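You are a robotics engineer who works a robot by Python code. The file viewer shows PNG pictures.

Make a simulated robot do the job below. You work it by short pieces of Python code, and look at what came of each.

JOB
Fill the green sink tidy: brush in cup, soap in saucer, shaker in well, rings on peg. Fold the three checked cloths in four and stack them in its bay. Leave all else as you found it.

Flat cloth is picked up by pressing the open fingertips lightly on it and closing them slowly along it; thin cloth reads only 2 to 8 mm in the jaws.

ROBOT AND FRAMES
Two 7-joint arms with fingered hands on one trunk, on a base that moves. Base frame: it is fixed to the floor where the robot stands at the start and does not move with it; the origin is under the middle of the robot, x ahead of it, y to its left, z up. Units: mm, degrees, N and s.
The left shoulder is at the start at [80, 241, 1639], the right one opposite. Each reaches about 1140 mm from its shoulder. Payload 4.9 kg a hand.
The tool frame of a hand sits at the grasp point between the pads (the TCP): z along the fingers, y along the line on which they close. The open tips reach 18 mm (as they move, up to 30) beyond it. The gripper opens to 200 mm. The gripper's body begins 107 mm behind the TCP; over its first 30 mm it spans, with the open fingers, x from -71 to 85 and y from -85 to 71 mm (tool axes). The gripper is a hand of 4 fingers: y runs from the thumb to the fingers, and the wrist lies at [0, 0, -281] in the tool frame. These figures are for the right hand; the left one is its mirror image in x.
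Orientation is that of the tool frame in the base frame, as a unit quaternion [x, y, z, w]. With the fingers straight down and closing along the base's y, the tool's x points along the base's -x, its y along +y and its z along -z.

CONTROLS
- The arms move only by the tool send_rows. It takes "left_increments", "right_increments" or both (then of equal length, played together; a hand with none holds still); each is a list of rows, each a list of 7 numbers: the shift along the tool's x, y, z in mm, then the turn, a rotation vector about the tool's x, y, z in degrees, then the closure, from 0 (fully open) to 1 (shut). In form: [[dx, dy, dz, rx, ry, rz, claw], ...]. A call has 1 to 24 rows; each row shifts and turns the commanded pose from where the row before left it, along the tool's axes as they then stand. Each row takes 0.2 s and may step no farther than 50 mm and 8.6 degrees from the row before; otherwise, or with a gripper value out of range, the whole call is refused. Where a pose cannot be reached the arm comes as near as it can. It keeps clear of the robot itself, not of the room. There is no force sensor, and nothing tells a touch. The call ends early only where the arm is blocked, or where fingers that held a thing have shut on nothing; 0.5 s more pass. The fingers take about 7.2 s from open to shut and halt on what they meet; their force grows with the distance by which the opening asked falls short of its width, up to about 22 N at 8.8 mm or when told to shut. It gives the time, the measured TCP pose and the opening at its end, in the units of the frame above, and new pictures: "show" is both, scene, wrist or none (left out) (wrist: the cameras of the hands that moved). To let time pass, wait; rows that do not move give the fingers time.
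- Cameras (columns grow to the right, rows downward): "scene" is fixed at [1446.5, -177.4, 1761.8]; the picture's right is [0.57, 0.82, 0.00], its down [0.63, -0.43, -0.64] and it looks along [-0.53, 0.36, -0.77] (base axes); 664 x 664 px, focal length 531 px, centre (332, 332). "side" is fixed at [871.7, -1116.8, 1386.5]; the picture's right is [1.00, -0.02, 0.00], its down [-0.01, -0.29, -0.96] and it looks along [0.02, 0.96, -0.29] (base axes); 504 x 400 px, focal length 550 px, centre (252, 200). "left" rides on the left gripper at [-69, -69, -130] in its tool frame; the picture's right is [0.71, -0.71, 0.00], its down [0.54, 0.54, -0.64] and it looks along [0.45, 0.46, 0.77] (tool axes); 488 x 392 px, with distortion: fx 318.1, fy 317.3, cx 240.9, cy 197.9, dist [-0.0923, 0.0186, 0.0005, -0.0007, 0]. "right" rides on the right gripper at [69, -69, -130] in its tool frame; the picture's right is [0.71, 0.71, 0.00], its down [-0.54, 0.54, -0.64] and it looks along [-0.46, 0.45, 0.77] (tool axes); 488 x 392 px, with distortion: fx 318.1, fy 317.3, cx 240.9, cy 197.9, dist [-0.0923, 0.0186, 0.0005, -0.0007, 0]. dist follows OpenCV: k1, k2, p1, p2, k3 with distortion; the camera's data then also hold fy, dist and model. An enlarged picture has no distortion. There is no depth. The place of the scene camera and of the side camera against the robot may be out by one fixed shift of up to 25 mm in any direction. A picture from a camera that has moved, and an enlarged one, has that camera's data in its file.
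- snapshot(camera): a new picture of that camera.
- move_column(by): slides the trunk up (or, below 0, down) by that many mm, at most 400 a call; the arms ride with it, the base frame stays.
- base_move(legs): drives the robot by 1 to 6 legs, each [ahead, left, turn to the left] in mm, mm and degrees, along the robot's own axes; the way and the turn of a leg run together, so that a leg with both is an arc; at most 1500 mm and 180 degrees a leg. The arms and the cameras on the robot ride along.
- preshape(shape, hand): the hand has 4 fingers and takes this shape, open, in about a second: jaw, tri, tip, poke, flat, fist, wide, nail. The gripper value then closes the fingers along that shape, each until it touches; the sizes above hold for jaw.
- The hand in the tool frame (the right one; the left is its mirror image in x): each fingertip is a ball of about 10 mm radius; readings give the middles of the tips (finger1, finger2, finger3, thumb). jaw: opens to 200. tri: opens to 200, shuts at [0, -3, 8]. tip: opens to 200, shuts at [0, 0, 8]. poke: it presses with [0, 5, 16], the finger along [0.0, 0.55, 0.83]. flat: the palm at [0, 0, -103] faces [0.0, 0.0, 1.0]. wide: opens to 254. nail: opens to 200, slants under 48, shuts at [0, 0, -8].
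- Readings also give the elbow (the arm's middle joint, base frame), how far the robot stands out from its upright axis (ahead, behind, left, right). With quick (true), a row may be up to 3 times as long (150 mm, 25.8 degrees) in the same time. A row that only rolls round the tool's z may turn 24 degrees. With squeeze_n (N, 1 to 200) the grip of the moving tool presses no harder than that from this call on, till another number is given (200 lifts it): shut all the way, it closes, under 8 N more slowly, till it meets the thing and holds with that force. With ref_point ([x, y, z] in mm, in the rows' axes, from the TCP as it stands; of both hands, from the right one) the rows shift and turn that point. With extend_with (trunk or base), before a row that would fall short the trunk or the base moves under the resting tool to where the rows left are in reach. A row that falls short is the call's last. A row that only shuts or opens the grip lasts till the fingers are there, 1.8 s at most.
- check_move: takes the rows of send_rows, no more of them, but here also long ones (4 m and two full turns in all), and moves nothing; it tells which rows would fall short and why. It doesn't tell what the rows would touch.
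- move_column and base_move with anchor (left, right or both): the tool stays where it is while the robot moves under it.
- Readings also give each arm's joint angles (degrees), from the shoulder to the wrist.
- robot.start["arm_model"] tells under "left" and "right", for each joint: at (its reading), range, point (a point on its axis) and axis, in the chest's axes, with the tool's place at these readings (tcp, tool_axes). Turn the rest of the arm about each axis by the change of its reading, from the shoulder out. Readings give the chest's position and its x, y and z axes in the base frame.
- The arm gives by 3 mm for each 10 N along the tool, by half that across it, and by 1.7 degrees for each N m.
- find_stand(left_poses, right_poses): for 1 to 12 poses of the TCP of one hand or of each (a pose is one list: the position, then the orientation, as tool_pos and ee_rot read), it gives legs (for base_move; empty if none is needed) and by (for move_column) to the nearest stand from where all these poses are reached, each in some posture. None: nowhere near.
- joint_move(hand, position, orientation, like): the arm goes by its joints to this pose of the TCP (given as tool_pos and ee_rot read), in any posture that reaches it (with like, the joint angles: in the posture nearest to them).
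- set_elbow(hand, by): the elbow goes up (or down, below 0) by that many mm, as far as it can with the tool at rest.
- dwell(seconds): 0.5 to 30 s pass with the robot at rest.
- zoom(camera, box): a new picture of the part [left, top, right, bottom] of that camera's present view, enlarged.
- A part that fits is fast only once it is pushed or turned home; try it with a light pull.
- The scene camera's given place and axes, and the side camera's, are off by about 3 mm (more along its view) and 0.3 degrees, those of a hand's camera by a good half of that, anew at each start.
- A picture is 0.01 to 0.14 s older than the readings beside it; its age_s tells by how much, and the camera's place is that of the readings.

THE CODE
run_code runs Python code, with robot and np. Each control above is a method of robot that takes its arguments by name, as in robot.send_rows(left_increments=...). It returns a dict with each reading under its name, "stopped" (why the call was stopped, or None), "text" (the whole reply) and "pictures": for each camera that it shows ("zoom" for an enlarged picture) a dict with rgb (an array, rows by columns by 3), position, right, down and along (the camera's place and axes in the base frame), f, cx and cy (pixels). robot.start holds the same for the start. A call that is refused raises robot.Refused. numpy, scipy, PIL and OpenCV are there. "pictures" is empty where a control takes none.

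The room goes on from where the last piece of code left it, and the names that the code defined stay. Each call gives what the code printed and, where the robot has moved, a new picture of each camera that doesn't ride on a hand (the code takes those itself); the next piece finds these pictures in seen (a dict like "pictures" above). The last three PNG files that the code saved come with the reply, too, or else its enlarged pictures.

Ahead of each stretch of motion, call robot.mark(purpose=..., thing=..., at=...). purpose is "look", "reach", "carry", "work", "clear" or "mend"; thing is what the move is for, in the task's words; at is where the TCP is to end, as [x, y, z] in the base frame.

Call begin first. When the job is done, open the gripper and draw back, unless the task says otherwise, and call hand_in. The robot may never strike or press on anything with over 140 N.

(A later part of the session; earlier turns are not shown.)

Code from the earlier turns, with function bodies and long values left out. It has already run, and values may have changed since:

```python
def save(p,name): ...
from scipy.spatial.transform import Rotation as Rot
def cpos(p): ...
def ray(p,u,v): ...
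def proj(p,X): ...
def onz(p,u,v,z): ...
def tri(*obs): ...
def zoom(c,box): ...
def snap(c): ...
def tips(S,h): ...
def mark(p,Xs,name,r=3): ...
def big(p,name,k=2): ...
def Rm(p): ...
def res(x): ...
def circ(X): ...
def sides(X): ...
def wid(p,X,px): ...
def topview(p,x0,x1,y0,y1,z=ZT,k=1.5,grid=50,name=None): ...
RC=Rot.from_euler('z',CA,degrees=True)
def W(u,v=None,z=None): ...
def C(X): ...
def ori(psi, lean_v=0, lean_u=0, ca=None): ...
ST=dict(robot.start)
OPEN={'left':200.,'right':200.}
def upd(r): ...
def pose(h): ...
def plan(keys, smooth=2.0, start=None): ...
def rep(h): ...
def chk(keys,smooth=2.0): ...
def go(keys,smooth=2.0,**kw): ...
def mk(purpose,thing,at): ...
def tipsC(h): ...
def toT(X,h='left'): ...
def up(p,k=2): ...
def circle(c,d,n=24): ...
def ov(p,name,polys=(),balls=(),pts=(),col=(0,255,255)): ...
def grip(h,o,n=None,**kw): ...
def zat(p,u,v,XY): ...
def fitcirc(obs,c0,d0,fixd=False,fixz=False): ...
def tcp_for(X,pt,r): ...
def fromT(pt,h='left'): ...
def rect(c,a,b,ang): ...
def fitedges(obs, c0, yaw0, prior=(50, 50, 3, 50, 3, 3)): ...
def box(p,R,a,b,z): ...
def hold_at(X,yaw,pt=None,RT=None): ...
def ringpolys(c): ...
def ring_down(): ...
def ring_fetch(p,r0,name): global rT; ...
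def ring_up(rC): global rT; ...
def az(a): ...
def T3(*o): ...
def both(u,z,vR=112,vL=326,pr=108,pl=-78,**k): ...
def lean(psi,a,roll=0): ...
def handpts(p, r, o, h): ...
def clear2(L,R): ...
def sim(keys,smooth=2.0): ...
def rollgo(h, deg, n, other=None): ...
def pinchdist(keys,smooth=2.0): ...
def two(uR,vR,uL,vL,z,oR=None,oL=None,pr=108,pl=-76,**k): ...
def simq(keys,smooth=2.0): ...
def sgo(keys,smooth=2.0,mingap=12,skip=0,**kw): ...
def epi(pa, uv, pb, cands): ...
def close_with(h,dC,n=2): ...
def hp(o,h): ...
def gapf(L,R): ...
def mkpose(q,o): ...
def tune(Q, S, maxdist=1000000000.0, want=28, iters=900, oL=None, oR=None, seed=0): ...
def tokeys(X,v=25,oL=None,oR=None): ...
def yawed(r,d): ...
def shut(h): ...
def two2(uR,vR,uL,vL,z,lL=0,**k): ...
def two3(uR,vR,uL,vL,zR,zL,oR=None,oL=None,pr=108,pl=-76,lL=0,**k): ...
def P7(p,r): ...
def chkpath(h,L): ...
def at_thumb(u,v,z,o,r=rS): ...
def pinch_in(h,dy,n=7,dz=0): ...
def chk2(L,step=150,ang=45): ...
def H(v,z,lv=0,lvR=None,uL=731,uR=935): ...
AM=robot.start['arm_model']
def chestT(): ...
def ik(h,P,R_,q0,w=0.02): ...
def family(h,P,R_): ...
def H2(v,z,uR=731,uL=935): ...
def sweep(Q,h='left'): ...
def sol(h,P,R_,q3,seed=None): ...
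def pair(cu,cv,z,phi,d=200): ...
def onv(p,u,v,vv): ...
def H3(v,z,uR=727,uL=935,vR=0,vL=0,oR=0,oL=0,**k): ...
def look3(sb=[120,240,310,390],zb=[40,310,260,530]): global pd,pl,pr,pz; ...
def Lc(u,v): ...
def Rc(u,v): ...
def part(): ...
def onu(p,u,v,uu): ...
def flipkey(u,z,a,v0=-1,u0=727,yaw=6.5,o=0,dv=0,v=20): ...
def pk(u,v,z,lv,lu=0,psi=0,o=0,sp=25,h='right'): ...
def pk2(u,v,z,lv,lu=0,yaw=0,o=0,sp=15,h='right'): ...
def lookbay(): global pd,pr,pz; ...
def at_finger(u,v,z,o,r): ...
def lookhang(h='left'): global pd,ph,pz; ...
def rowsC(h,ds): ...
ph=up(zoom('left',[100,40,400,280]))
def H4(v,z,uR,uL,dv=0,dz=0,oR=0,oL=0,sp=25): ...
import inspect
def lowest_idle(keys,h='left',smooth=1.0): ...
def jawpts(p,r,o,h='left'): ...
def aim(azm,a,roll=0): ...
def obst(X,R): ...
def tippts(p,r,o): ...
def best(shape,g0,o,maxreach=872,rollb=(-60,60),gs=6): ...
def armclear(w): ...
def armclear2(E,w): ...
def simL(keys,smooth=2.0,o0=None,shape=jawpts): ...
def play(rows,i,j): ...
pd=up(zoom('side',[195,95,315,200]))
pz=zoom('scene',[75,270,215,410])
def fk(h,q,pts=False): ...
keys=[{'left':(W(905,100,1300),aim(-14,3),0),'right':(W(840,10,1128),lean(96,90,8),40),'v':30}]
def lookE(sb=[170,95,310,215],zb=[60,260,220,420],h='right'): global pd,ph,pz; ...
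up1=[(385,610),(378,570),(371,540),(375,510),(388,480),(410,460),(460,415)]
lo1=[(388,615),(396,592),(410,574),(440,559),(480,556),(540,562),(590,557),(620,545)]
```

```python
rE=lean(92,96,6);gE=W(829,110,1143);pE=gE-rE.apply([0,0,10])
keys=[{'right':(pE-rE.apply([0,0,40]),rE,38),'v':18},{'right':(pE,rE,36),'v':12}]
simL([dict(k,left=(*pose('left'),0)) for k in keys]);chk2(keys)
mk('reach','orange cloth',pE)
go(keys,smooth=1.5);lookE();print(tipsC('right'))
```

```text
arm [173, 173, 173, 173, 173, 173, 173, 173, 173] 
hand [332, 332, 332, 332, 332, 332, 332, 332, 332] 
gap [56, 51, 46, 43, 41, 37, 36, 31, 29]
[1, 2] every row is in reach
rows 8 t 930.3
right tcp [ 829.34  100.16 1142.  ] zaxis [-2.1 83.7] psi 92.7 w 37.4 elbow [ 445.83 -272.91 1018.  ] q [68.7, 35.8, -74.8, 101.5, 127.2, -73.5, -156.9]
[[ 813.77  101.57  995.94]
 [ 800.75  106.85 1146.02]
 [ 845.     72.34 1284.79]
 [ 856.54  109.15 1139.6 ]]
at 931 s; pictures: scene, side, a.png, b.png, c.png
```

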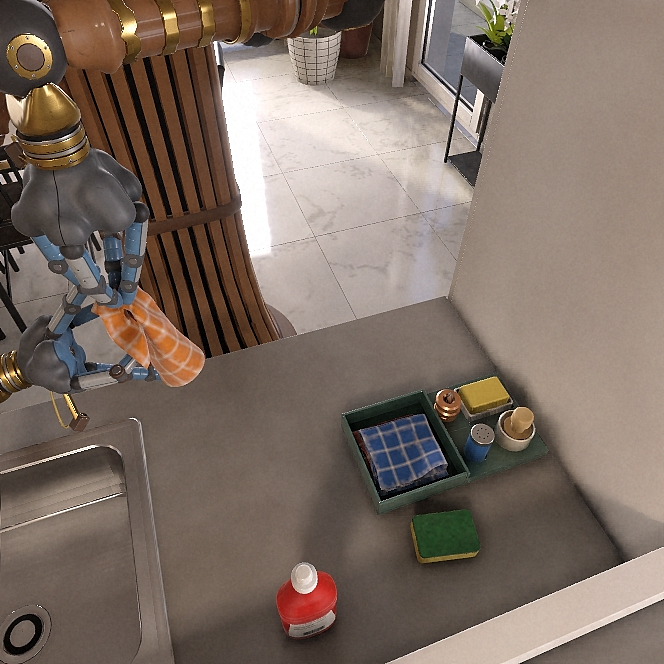

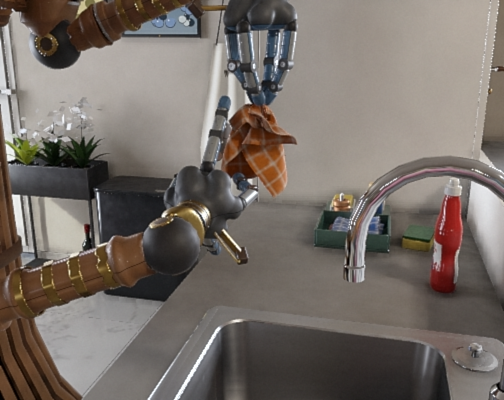

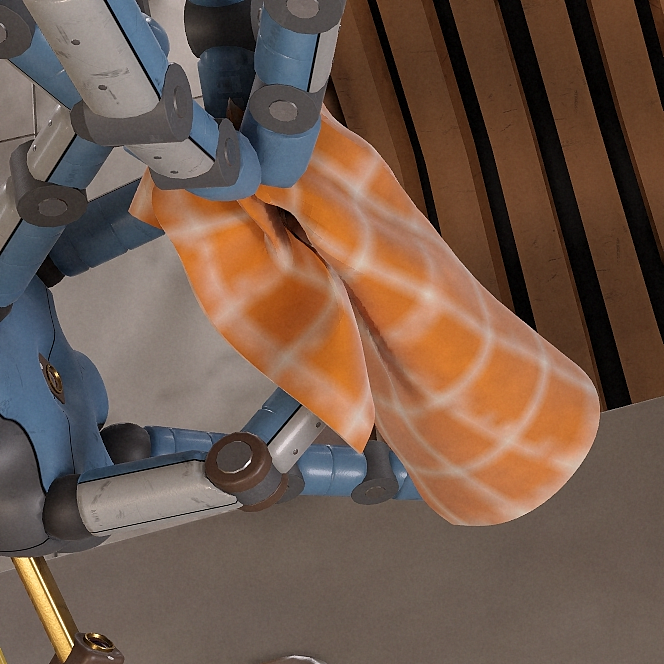

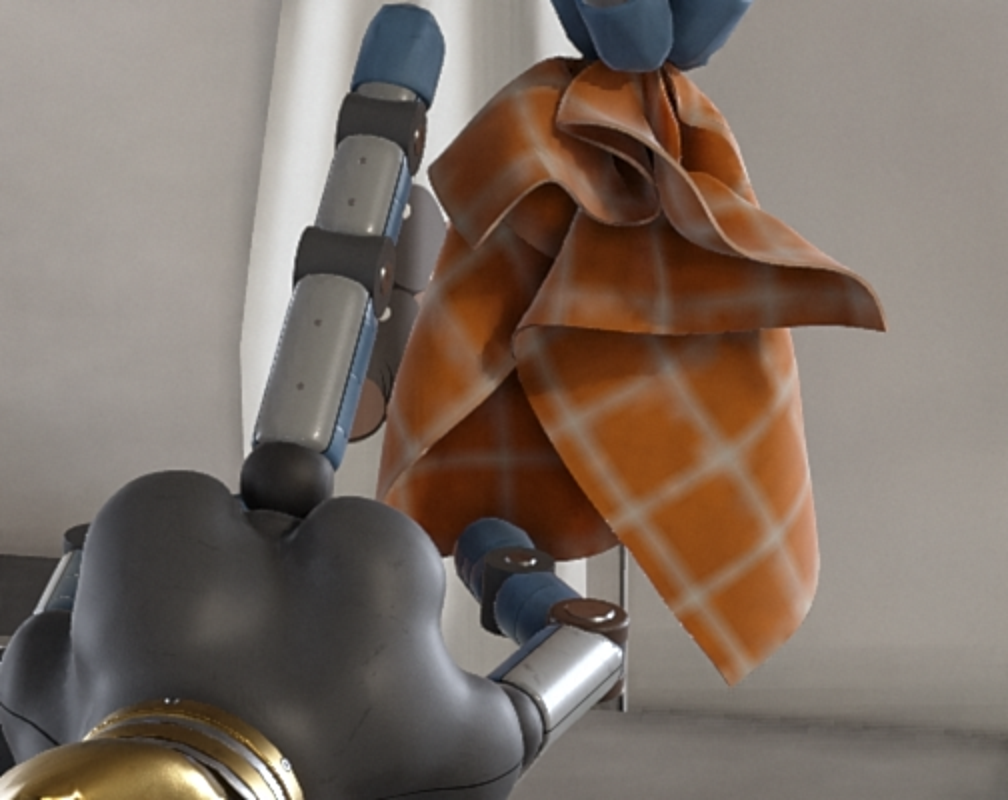

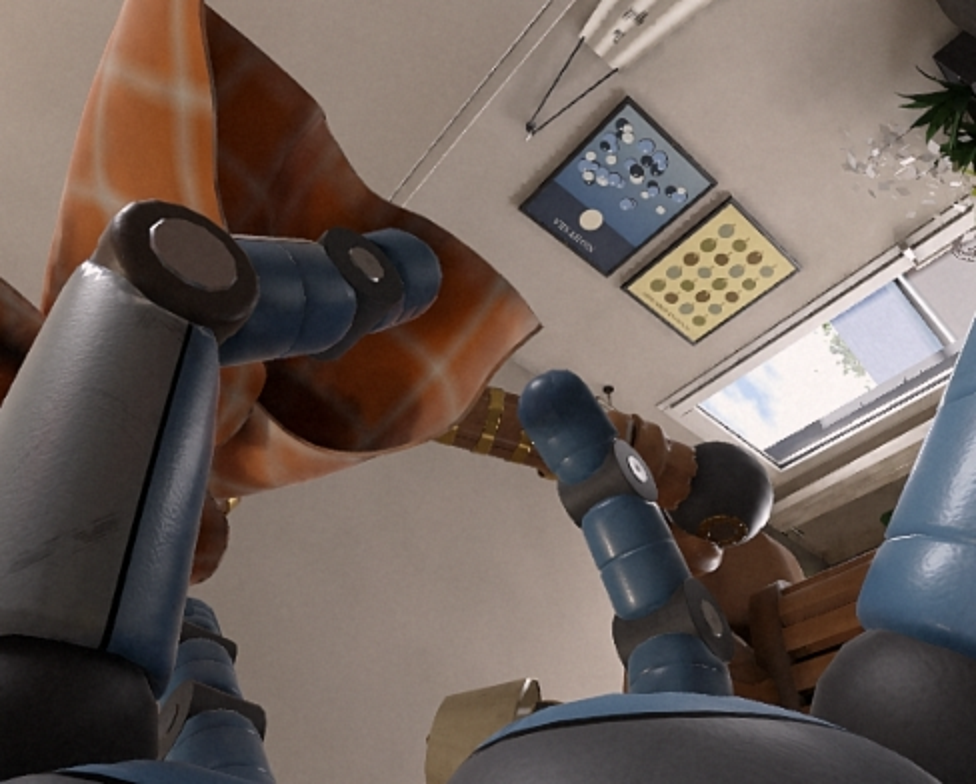

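```python
p,r=pose('right');g=p+r.apply([0,0,11]);print(C(g),proj(ph,g))
for uv in[(542,325),(515,352),(490,380),(465,415),(510,285),(480,255)]: print(uv,onu(ph,*uv,826),onu(ph,*uv,830))
```

```text
[ 828.94  111.09 1143.14] [481.99 337.36]
(542, 325) [ 826.    100.11 1123.  ] [ 830.     93.25 1118.96]
(515, 352) [ 826.     98.72 1132.96] [ 830.     91.94 1128.34]
(490, 380) [ 826.     96.22 1142.67] [ 830.     89.58 1137.49]
(465, 415) [ 826.     90.96 1152.61] [ 830.     84.62 1146.87]
(510, 285) [ 826.    129.08 1135.11] [ 830.    120.55 1130.37]
(480, 255) [ 826.    162.61 1150.85] [ 830.    152.16 1145.21]
at 931 s; pictures: none, as the robot has not moved
```

```python
mk('reach','orange cloth',pose('right')[0])
shut('right');lookE()
```

```text
shut None 932.8 0.0 [[131.4, 0.7, -1.8], [-0.4, 8.5, 12.6], [-132.4, 0.5, -2.0], [0.3, -8.8, 10.4]]
at 933 s; pictures: scene, side, a.png, b.png, c.png
```

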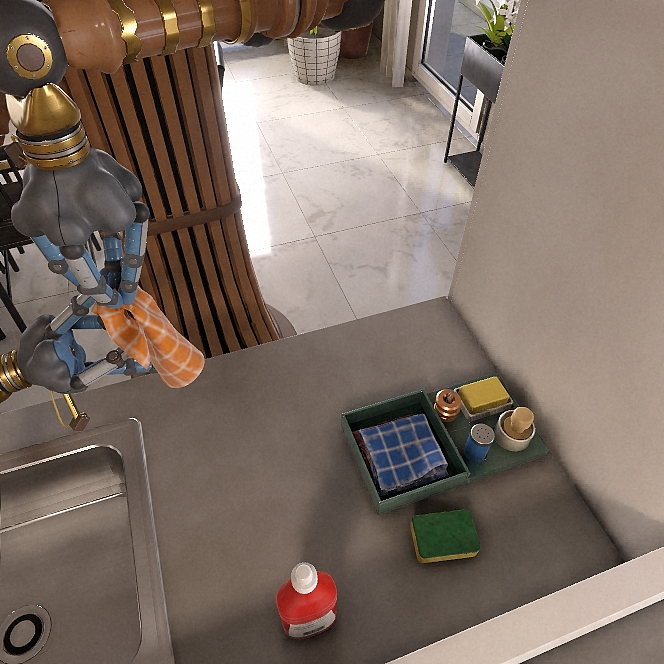

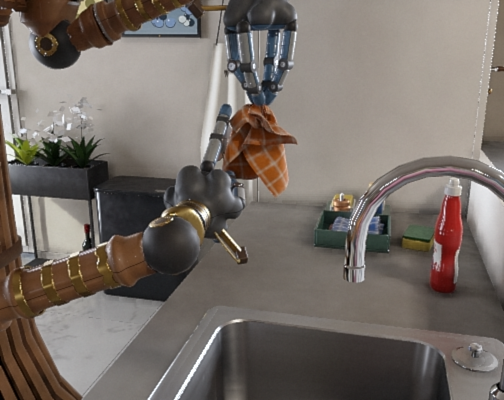

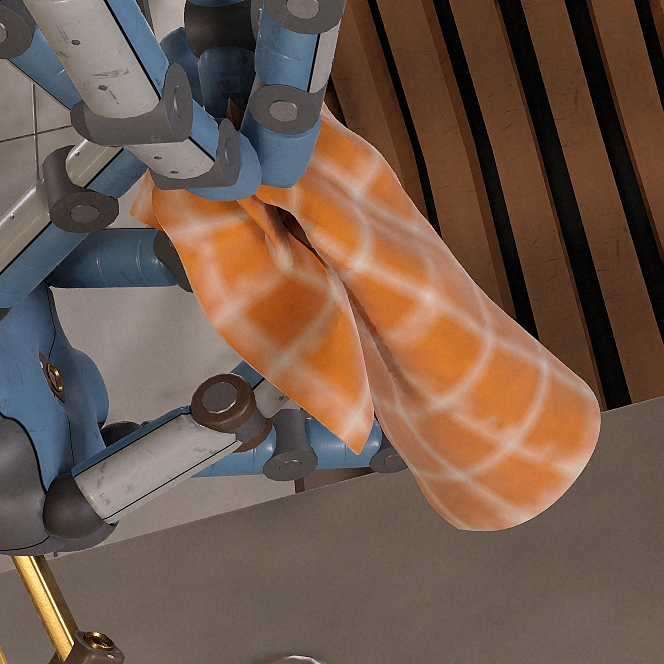

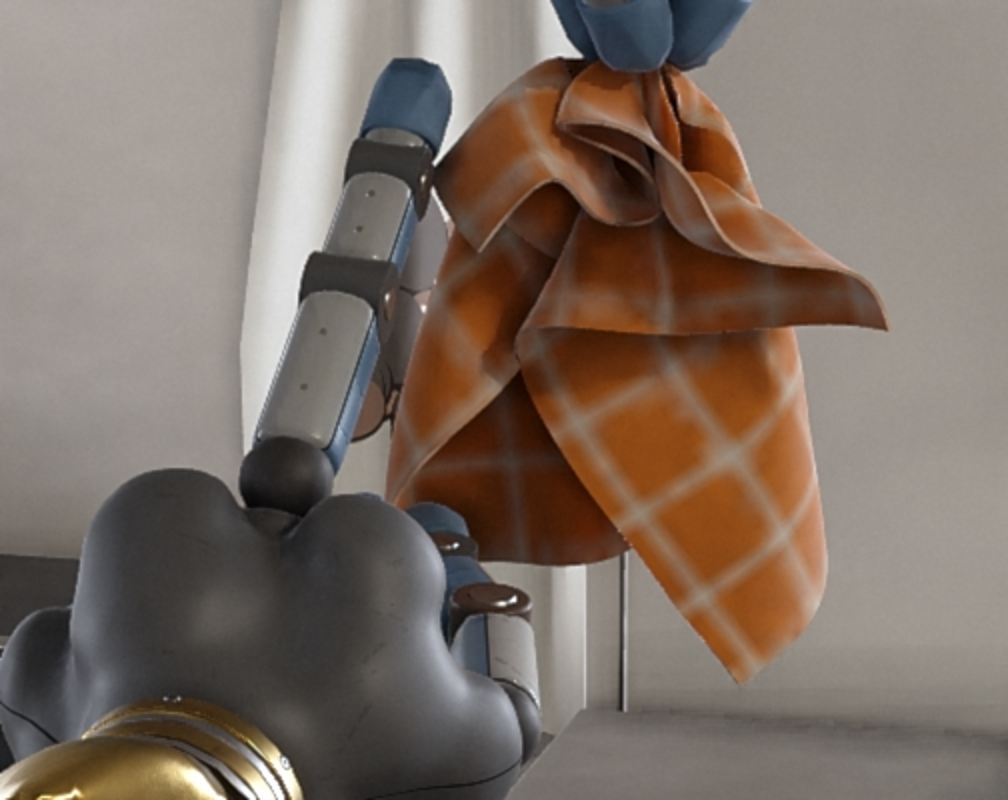

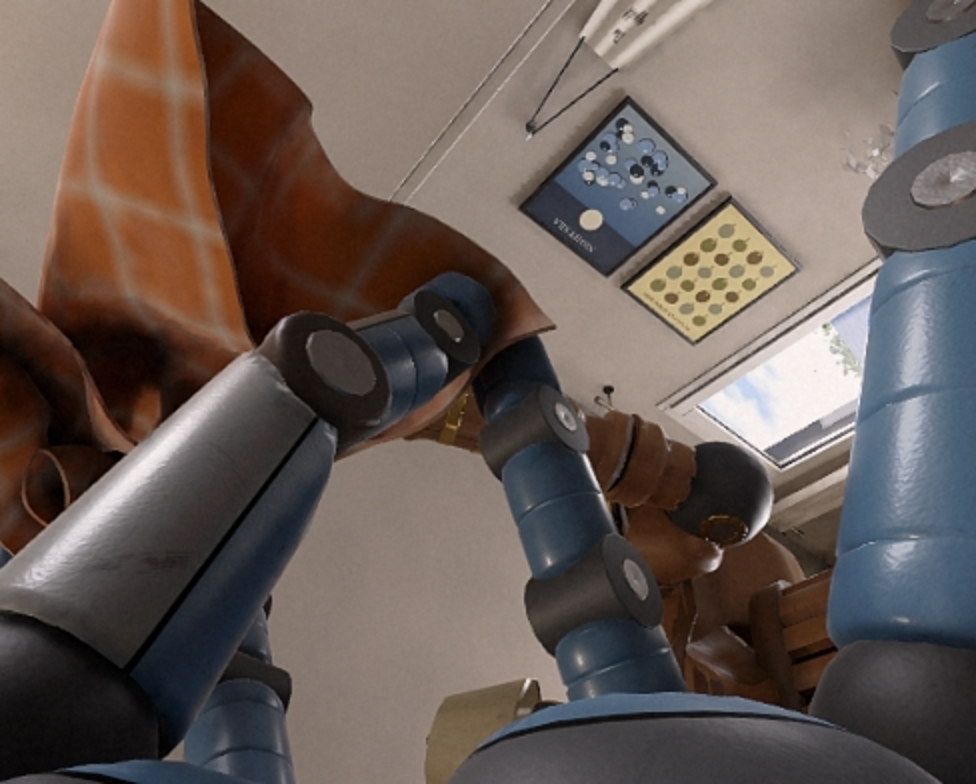

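```python
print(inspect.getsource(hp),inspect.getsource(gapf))
gapf_tip=gapf
def gapf_jaw(L,R):
    a,ra=jawpts(*L);b,rb=handpts(*R,'right');b=C(b)
    return (np.linalg.norm(a[:,None]-b[None],axis=2)-ra[:,None]-rb[None]).min()
gapf=gapf_jaw
Q=[[905,125,1275,-100,14,0, 832,38,1172,90,74,4],[888,120,1232,-95,40,0, 838,-15,1240,88,45,2],[868,80,1180,-88,64,0, 845,-20,1305,86,15,0]]
S=[[15,20,15,10,8,8, 15,20,15,8,10,6],[15,20,15,10,10,8, 15,20,15,8,10,6],[12,15,15,8,8,8, 8,10,8,6,6,3]]
X=tune(Q,S,maxdist=168,want=26,iters=400,oL=0,oR=0)
gapf=gapf_tip
keys=tokeys(X,22,0,0);simL(keys);pinchdist(keys);chk2(keys)
```

```text
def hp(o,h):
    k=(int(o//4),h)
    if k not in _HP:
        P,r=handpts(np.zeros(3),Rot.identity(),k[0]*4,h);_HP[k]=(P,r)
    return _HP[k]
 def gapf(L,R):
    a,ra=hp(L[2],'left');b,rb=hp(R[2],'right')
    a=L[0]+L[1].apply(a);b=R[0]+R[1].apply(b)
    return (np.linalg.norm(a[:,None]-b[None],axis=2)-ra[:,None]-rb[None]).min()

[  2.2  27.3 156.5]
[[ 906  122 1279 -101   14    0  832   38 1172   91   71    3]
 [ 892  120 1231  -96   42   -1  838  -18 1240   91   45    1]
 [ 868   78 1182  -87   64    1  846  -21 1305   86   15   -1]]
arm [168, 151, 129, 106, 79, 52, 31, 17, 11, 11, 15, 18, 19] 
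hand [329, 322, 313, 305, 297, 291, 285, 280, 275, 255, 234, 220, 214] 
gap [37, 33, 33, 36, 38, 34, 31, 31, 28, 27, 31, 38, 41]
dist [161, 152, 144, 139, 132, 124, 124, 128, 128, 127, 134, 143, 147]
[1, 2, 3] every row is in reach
at 933 s; pictures: scene, side
```

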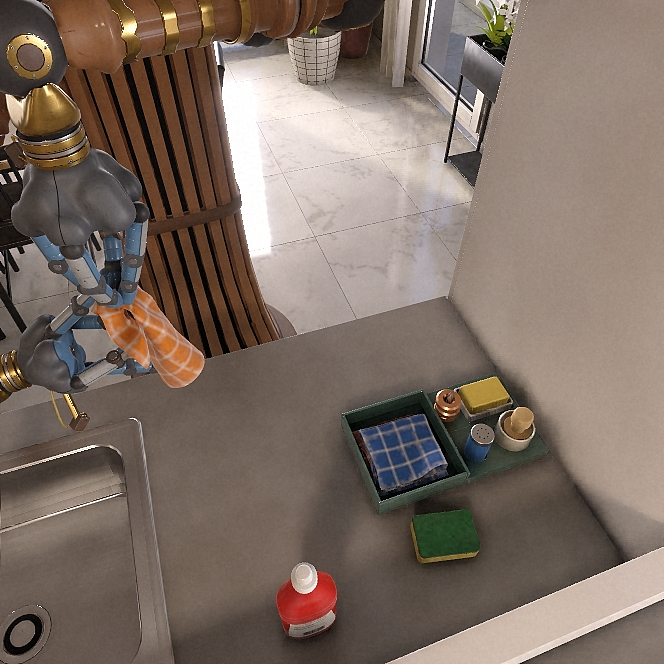

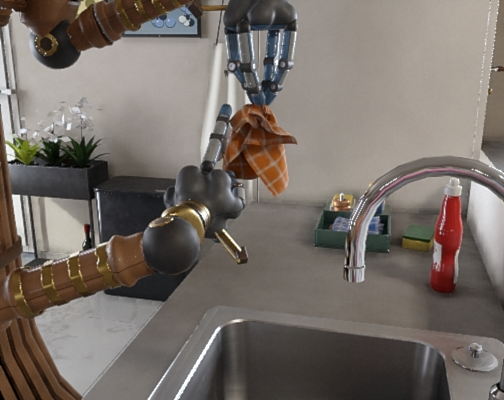

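```python
X2=X.copy();X2[:,1]-=[5,15,25];X2[:,7]-=[5,15,25];X2[1,1]+=12;X2[2,1]+=8
keys=tokeys(X2,22,0,0);simL(keys);pinchdist(keys)
mk('carry','orange cloth',keys[-1]['right'][0])
go(keys);lookE([130,80,330,260],[0,250,200,450],'left')
```

```text
arm [168, 154, 136, 117, 94, 69, 46, 27, 16, 12, 11, 12, 14, 14] 
hand [330, 324, 316, 308, 301, 295, 289, 284, 280, 273, 253, 234, 219, 214] 
gap [37, 34, 32, 35, 39, 37, 35, 35, 36, 33, 30, 35, 40, 43]
dist [162, 153, 145, 141, 136, 130, 129, 134, 139, 137, 136, 141, 149, 152]
rows 14 t 936.3
left tcp [ 868.06   60.33 1181.5 ] zaxis [  2.7 -64.4] psi -87.2 w 0.0 elbow [ 646.32  671.15 1237.  ] q [36.3, 71.5, -83.7, 106.3, 103.4, -41.8, 56.9]
right tcp [ 845.87  -46.15 1304.  ] zaxis [ 0.8 15. ] psi 86.7 w 0.0 elbow [ 565.08 -397.28 1448.  ] q [60.7, 97.5, -69.6, 107.3, 112.1, -94.6, -123.1]
at 937 s; pictures: scene, side, a.png, b.png, c.png
```

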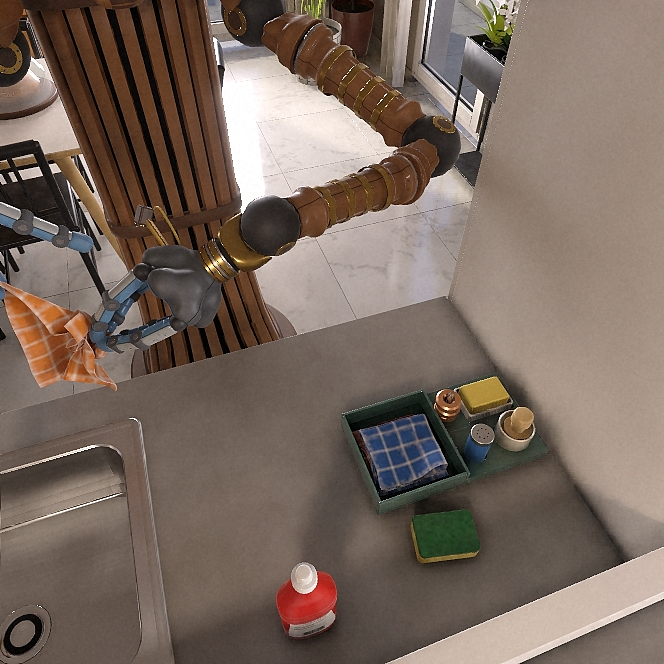

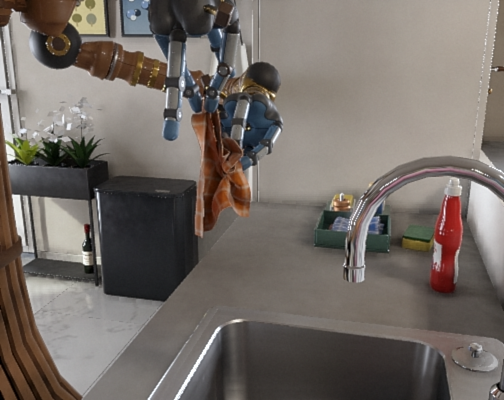

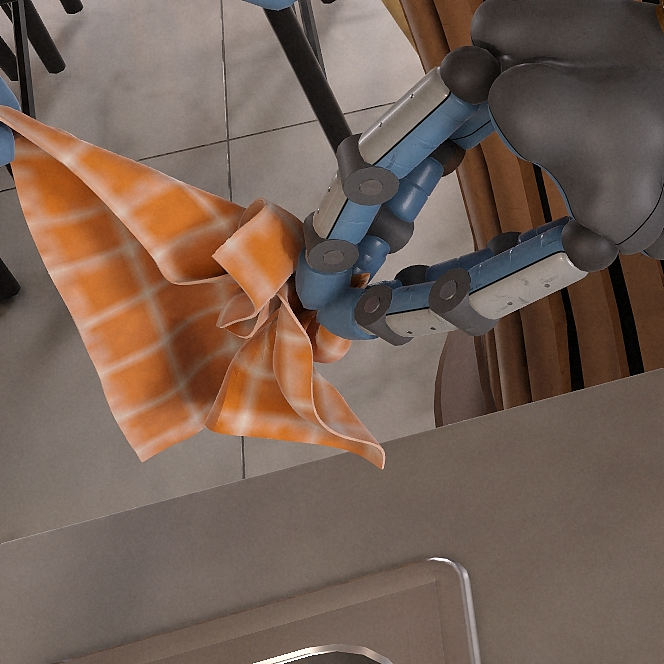

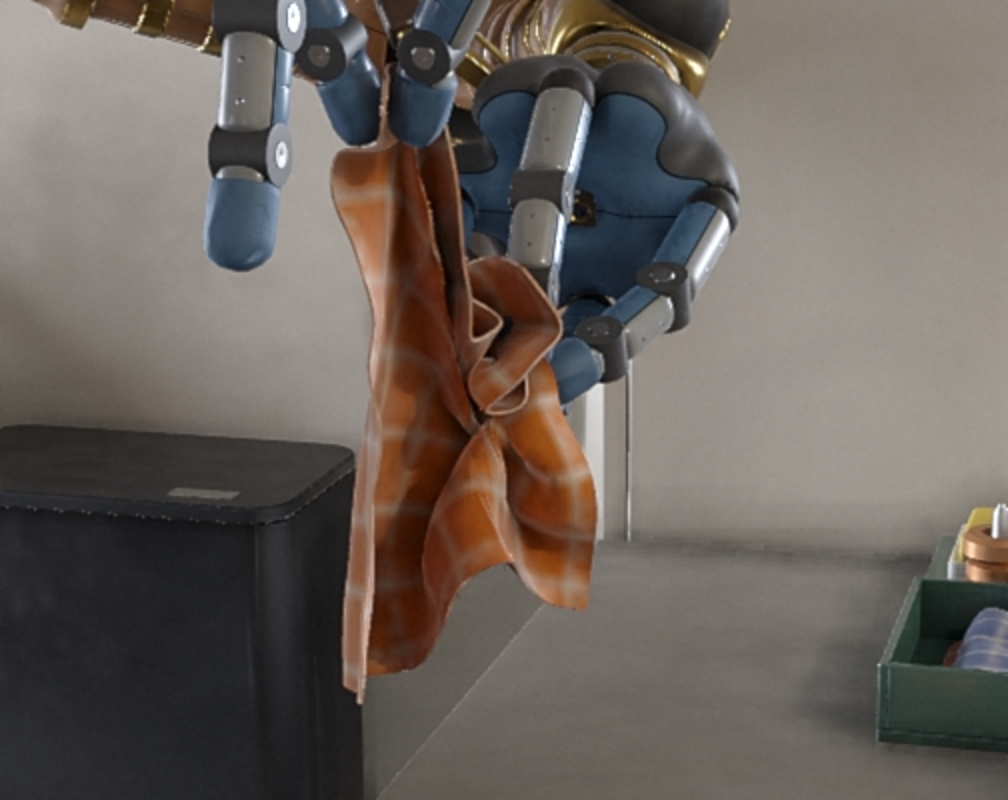

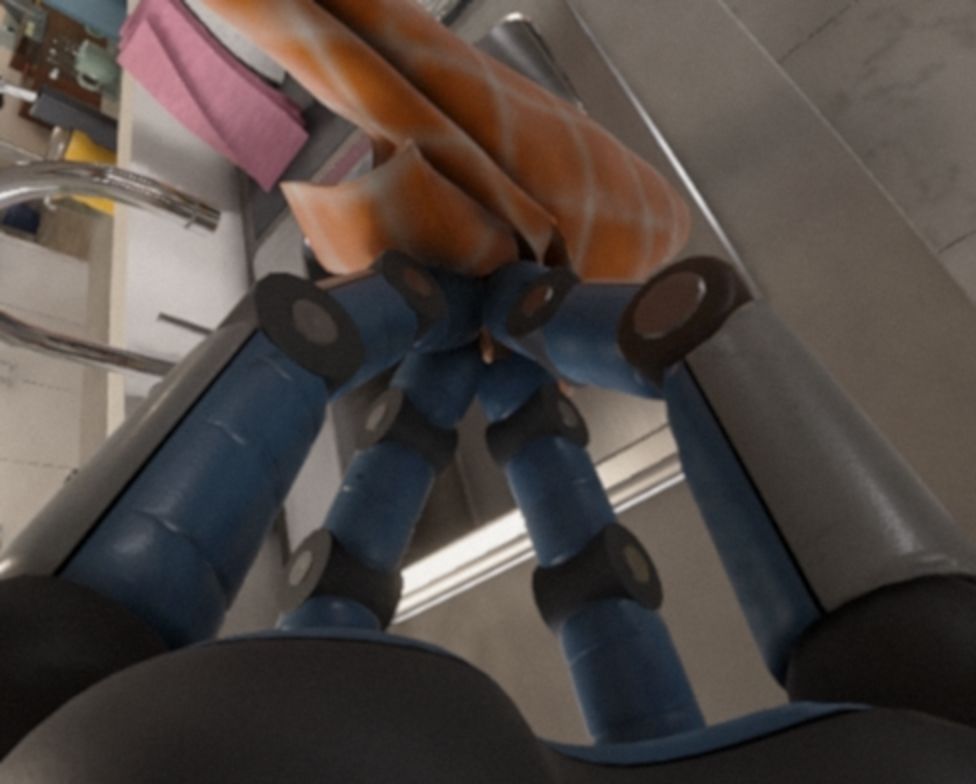

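```python
pL,rL=pose('left')
keys=[{'left':(pL+RC.apply([0,-4,-8]),rL,36),'n':6},{'left':(W(872,125,1135),lean(-85,78),72),'v':14}]
simL(keys)
mk('clear','orange cloth',keys[-1]['left'][0])
go(keys,smooth=1.5);upd(robot.dwell(seconds=1.0));lookE([130,80,330,300],[0,250,200,450],'left');print(armclear2(C(np.array(ST['left_elbow'])),C(pose('left')[0]-pose('left')[1].apply([0,0,281]))))
```

```text
arm [14, 14, 14, 14, 14, 14, 14, 16, 21, 28, 33, 35, 36, 38, 38] 
hand [212, 210, 207, 205, 202, 200, 197, 191, 182, 172, 162, 153, 143, 137, 135] 
gap [42, 42, 42, 42, 42, 42, 43, 46, 52, 60, 69, 80, 92, 102, 106]
rows 15 t 941.0
left tcp [ 872.24  126.67 1135.9 ] zaxis [  4.7 -76.6] psi -85.2 w 72.5 elbow [ 558.43  690.05 1118.  ] q [47.0, 54.3, -83.2, 105.2, 111.1, -44.0, 35.7]
94.25970922151024
at 943 s; pictures: scene, side, a.png, b.png, c.png
```

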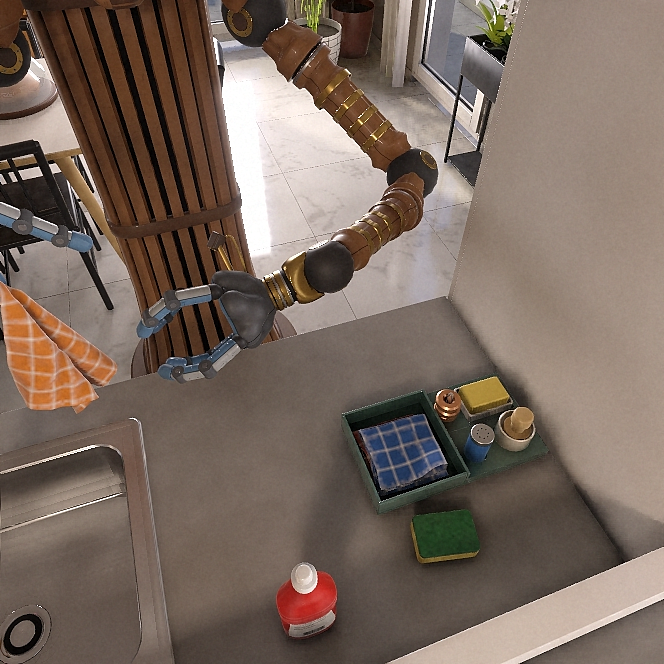

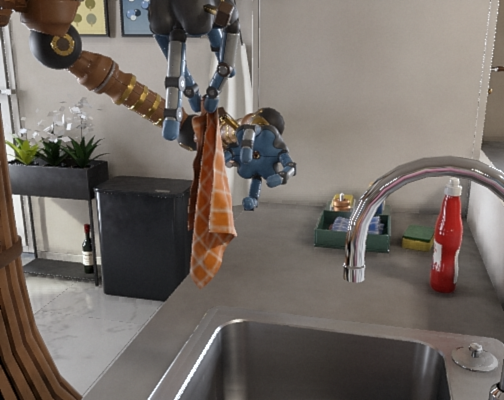

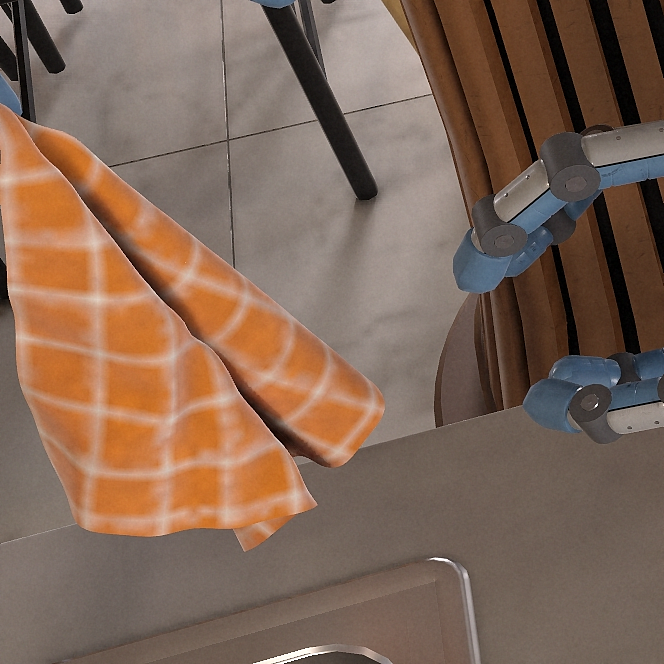

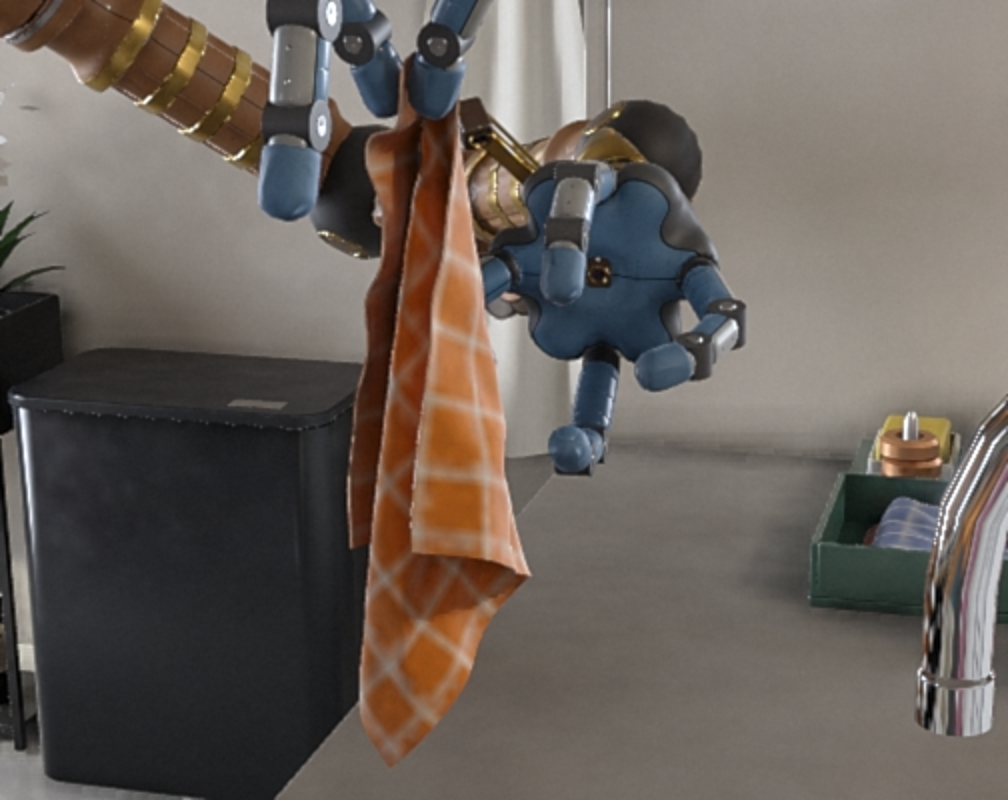

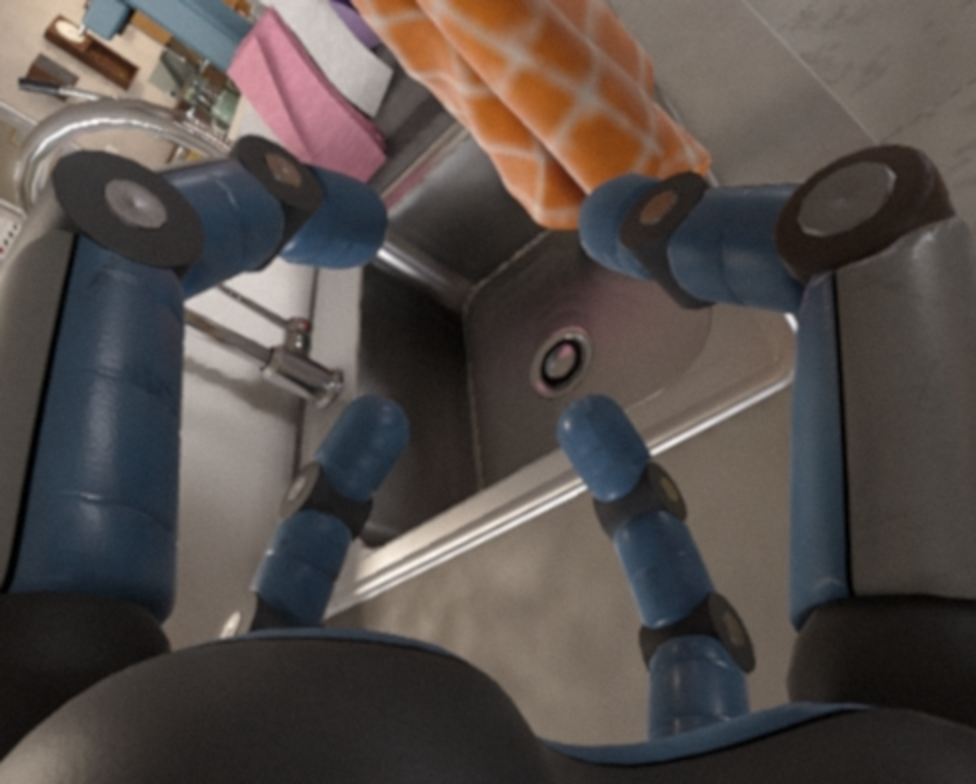

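```python
A=T3((pd,412,553),(pz,85,528));A1=T3((pd,530,575),(pz,316,505));T3((pd,393,767),(pz,245,551))
for uv in[(440,553),(480,558)]: epi(pd,uv,pz,[(85,528),(130,536),(190,530),(240,527),(316,505)])
for uv in[(413,510),(415,440),(430,370)]: epi(pd,uv,pz,[(85,528),(60,470),(35,420),(18,375),(10,290),(5,200)])
p,r=pose('right');print(C(p+r.apply([0,0,11])))
```

```text
[ 870.96  -92.06 1094.98] [14.0, 14.0]
[ 885.84    0.74 1062.8 ] [0.3, 0.3]
[838.78 -58.15 984.01] [2.3, 2.3]
9.6 [ 879.01  -89.39 1097.87] [ 85. 528.]
2.5 [ 890.15  -86.21 1100.46] [ 85. 528.]
0.1 [ 860.91  -92.21 1122.97] [ 47.93 445.86]
0.1 [ 860.58  -87.34 1152.43] [ 28.55 402.93]
0.1 [ 865.06  -79.23 1180.93] [ 17.17 366.21]
[ 845.88  -42.7  1293.68]
at 943 s; pictures: none, as the robot has not moved
```

```python
keys=[{'left':(W(835,135,1122),lean(-76,80),130),'right':(W(870,-25,1305),lean(36,6),0)},
      {'left':(W(808,118,1115),lean(-68,82),60),'right':(W(900,5,1305),lean(-13,0),0)}]
chk2(keys)
mk('reach','orange cloth',keys[-1]['left'][0])
upd(robot.preshape(shape='tip',hand='left'));OPEN['left']=200
sgo(keys)
lookE([150,80,350,300],[0,250,200,450],'left')
```

```text
[2, 4] every row is in reach
gap [43, 41, 40, 43, 48, 56, 64, 74, 84, 95, 106, 106, 101, 97, 93, 90, 88, 87, 87, 89, 91, 95, 98, 92, 80, 72, 70] lowest [ 961. 1258.]
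rows 27 t 953.6
left tcp [ 807.98  118.04 1114.9 ] zaxis [ 21.8 -66.6] psi -67.9 w 60.8 elbow [ 467.65  708.17 1064.  ] q [61.2, 46.7, -100.1, 124.6, 68.8, -25.9, 70.2]
right tcp [ 899.87    5.39 1305.  ] zaxis [0.2 0. ] psi -12.7 w 0.0 elbow [ 626.81 -303.1  1543.  ] q [46.6, 111.3, -82.8, 97.2, 111.7, -93.9, -22.8]
at 954 s; pictures: scene, side, a.png, b.png, c.png
```

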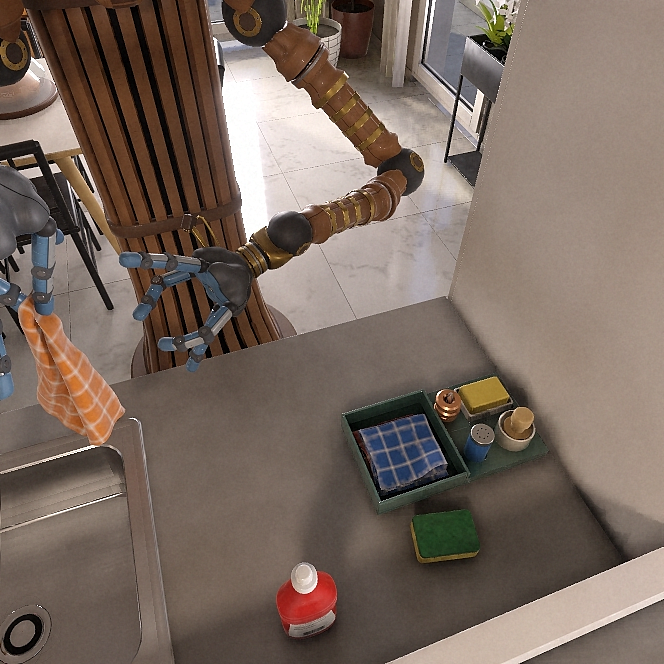

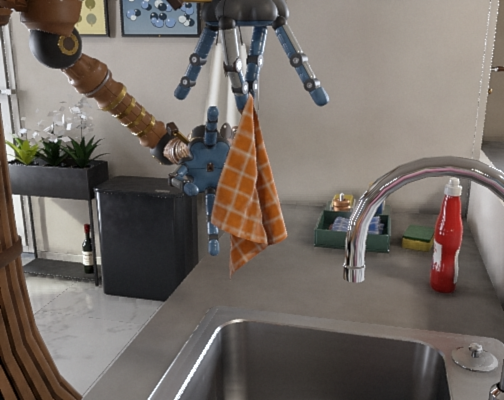

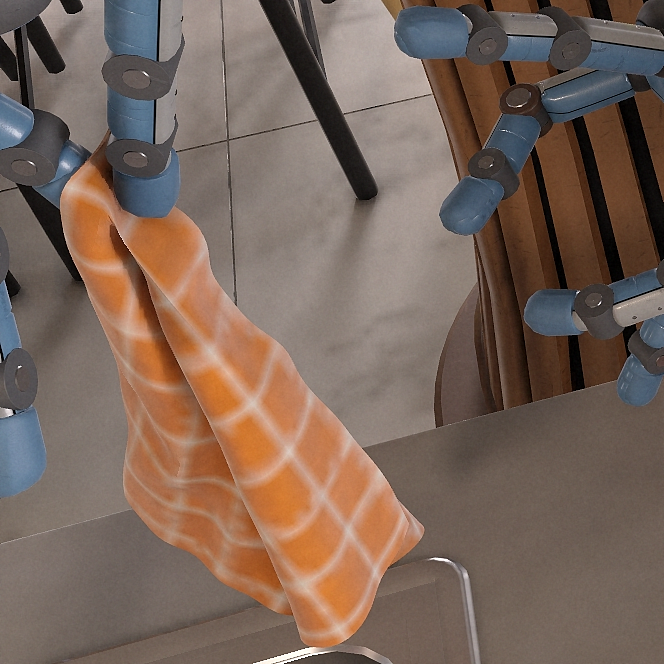

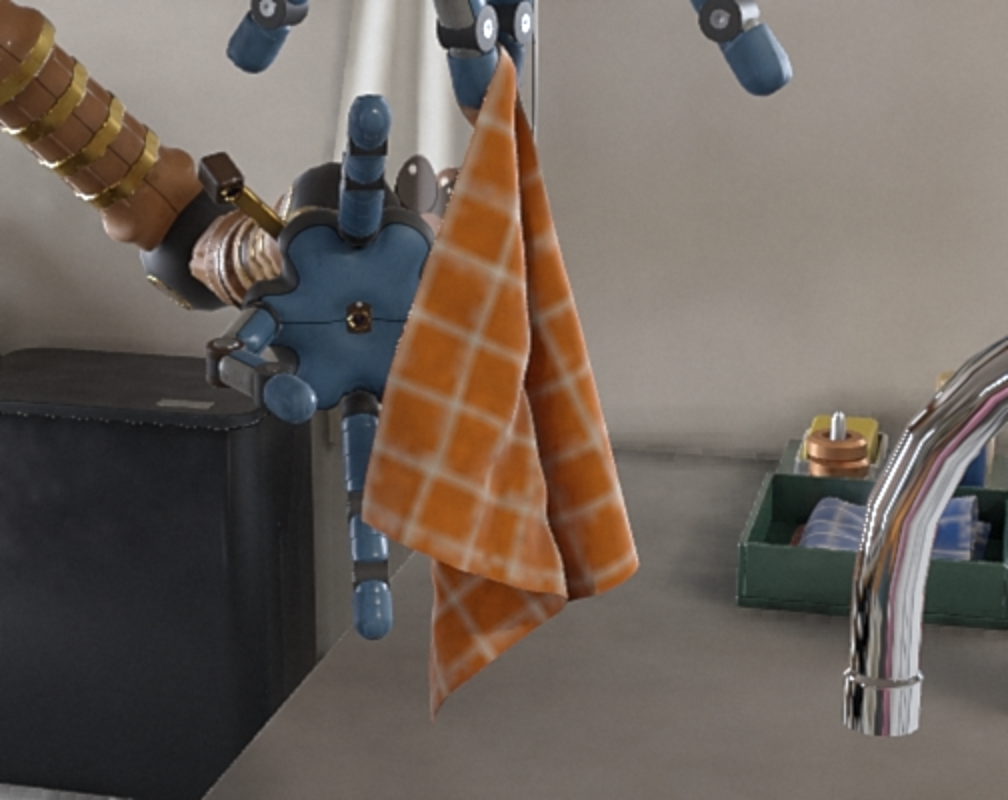

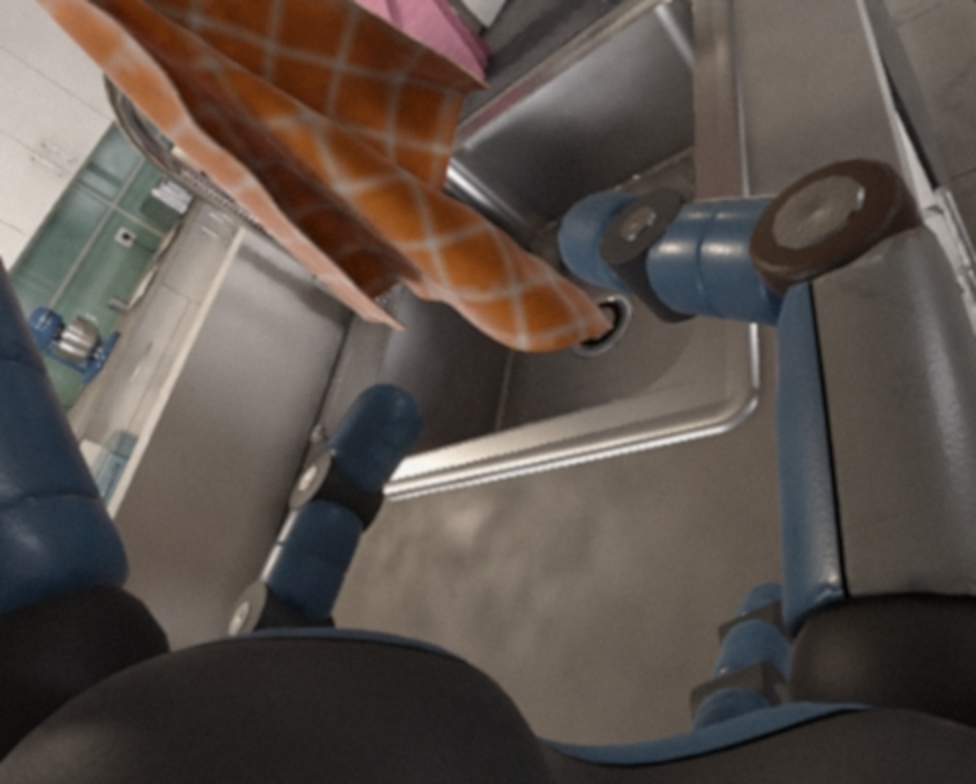

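```python
lookE([150,80,350,300],[0,250,200,450],'left')
A=T3((pd,363,520),(ph,487,87));Dd=T3((pz,424,530),(ph,403,328))
bl=[(363,520),(380,533),(410,548),(460,568),(520,588),(567,597)]
for uv in[(466,93),(455,130),(447,170)]: epi(ph,uv,pd,bl)
ul=[(363,520),(368,480),(380,410),(400,340),(420,285)]
for uv in[(460,68),(420,40),(370,8)]: epi(ph,uv,pd,ul)
T3((pd,432,722),(ph,612,325))
print()
for uv in[(375,298),(400,280)]: epi(ph,uv,pz,[(424,530),(400,555),(380,578),(365,620),(335,645),(305,645)])
for uv in[(350,305),(300,255),(240,195)]: epi(ph,uv,pz,[(424,530),(400,490),(350,435),(305,385),(285,345),(235,305)])
```

```text
[ 857.45  -52.61 1105.01] [0.3, 0.3]
[ 920.95   45.34 1073.91] [4.8, 4.8]
0.0 [ 877.81  -68.99 1102.9 ] [395.52 540.76]
0.1 [ 893.9   -62.5  1093.95] [435.86 558.34]
0.1 [ 906.2   -49.74 1084.59] [470.34 571.45]
0.1 [ 859.76  -52.5  1119.42] [366.79 489.66]
0.1 [ 862.91  -51.12 1140.27] [374.21 443.79]
0.1 [ 868.11  -50.87 1163.61] [384.83 393.1 ]
[871.55   1.35 984.81] [1.6, 1.6]

0.1 [ 967.02   -0.27 1071.12] [318.45 645.  ]
2.9 [ 958.03  -10.69 1063.53] [305. 645.]
0.2 [ 919.14   46.96 1104.76] [396.55 486.21]
0.1 [ 916.09   41.12 1134.62] [360.34 446.38]
0.1 [ 913.29   34.96 1166.65] [320.52 402.24]
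at 955 s; pictures: a.png, b.png, c.png
```

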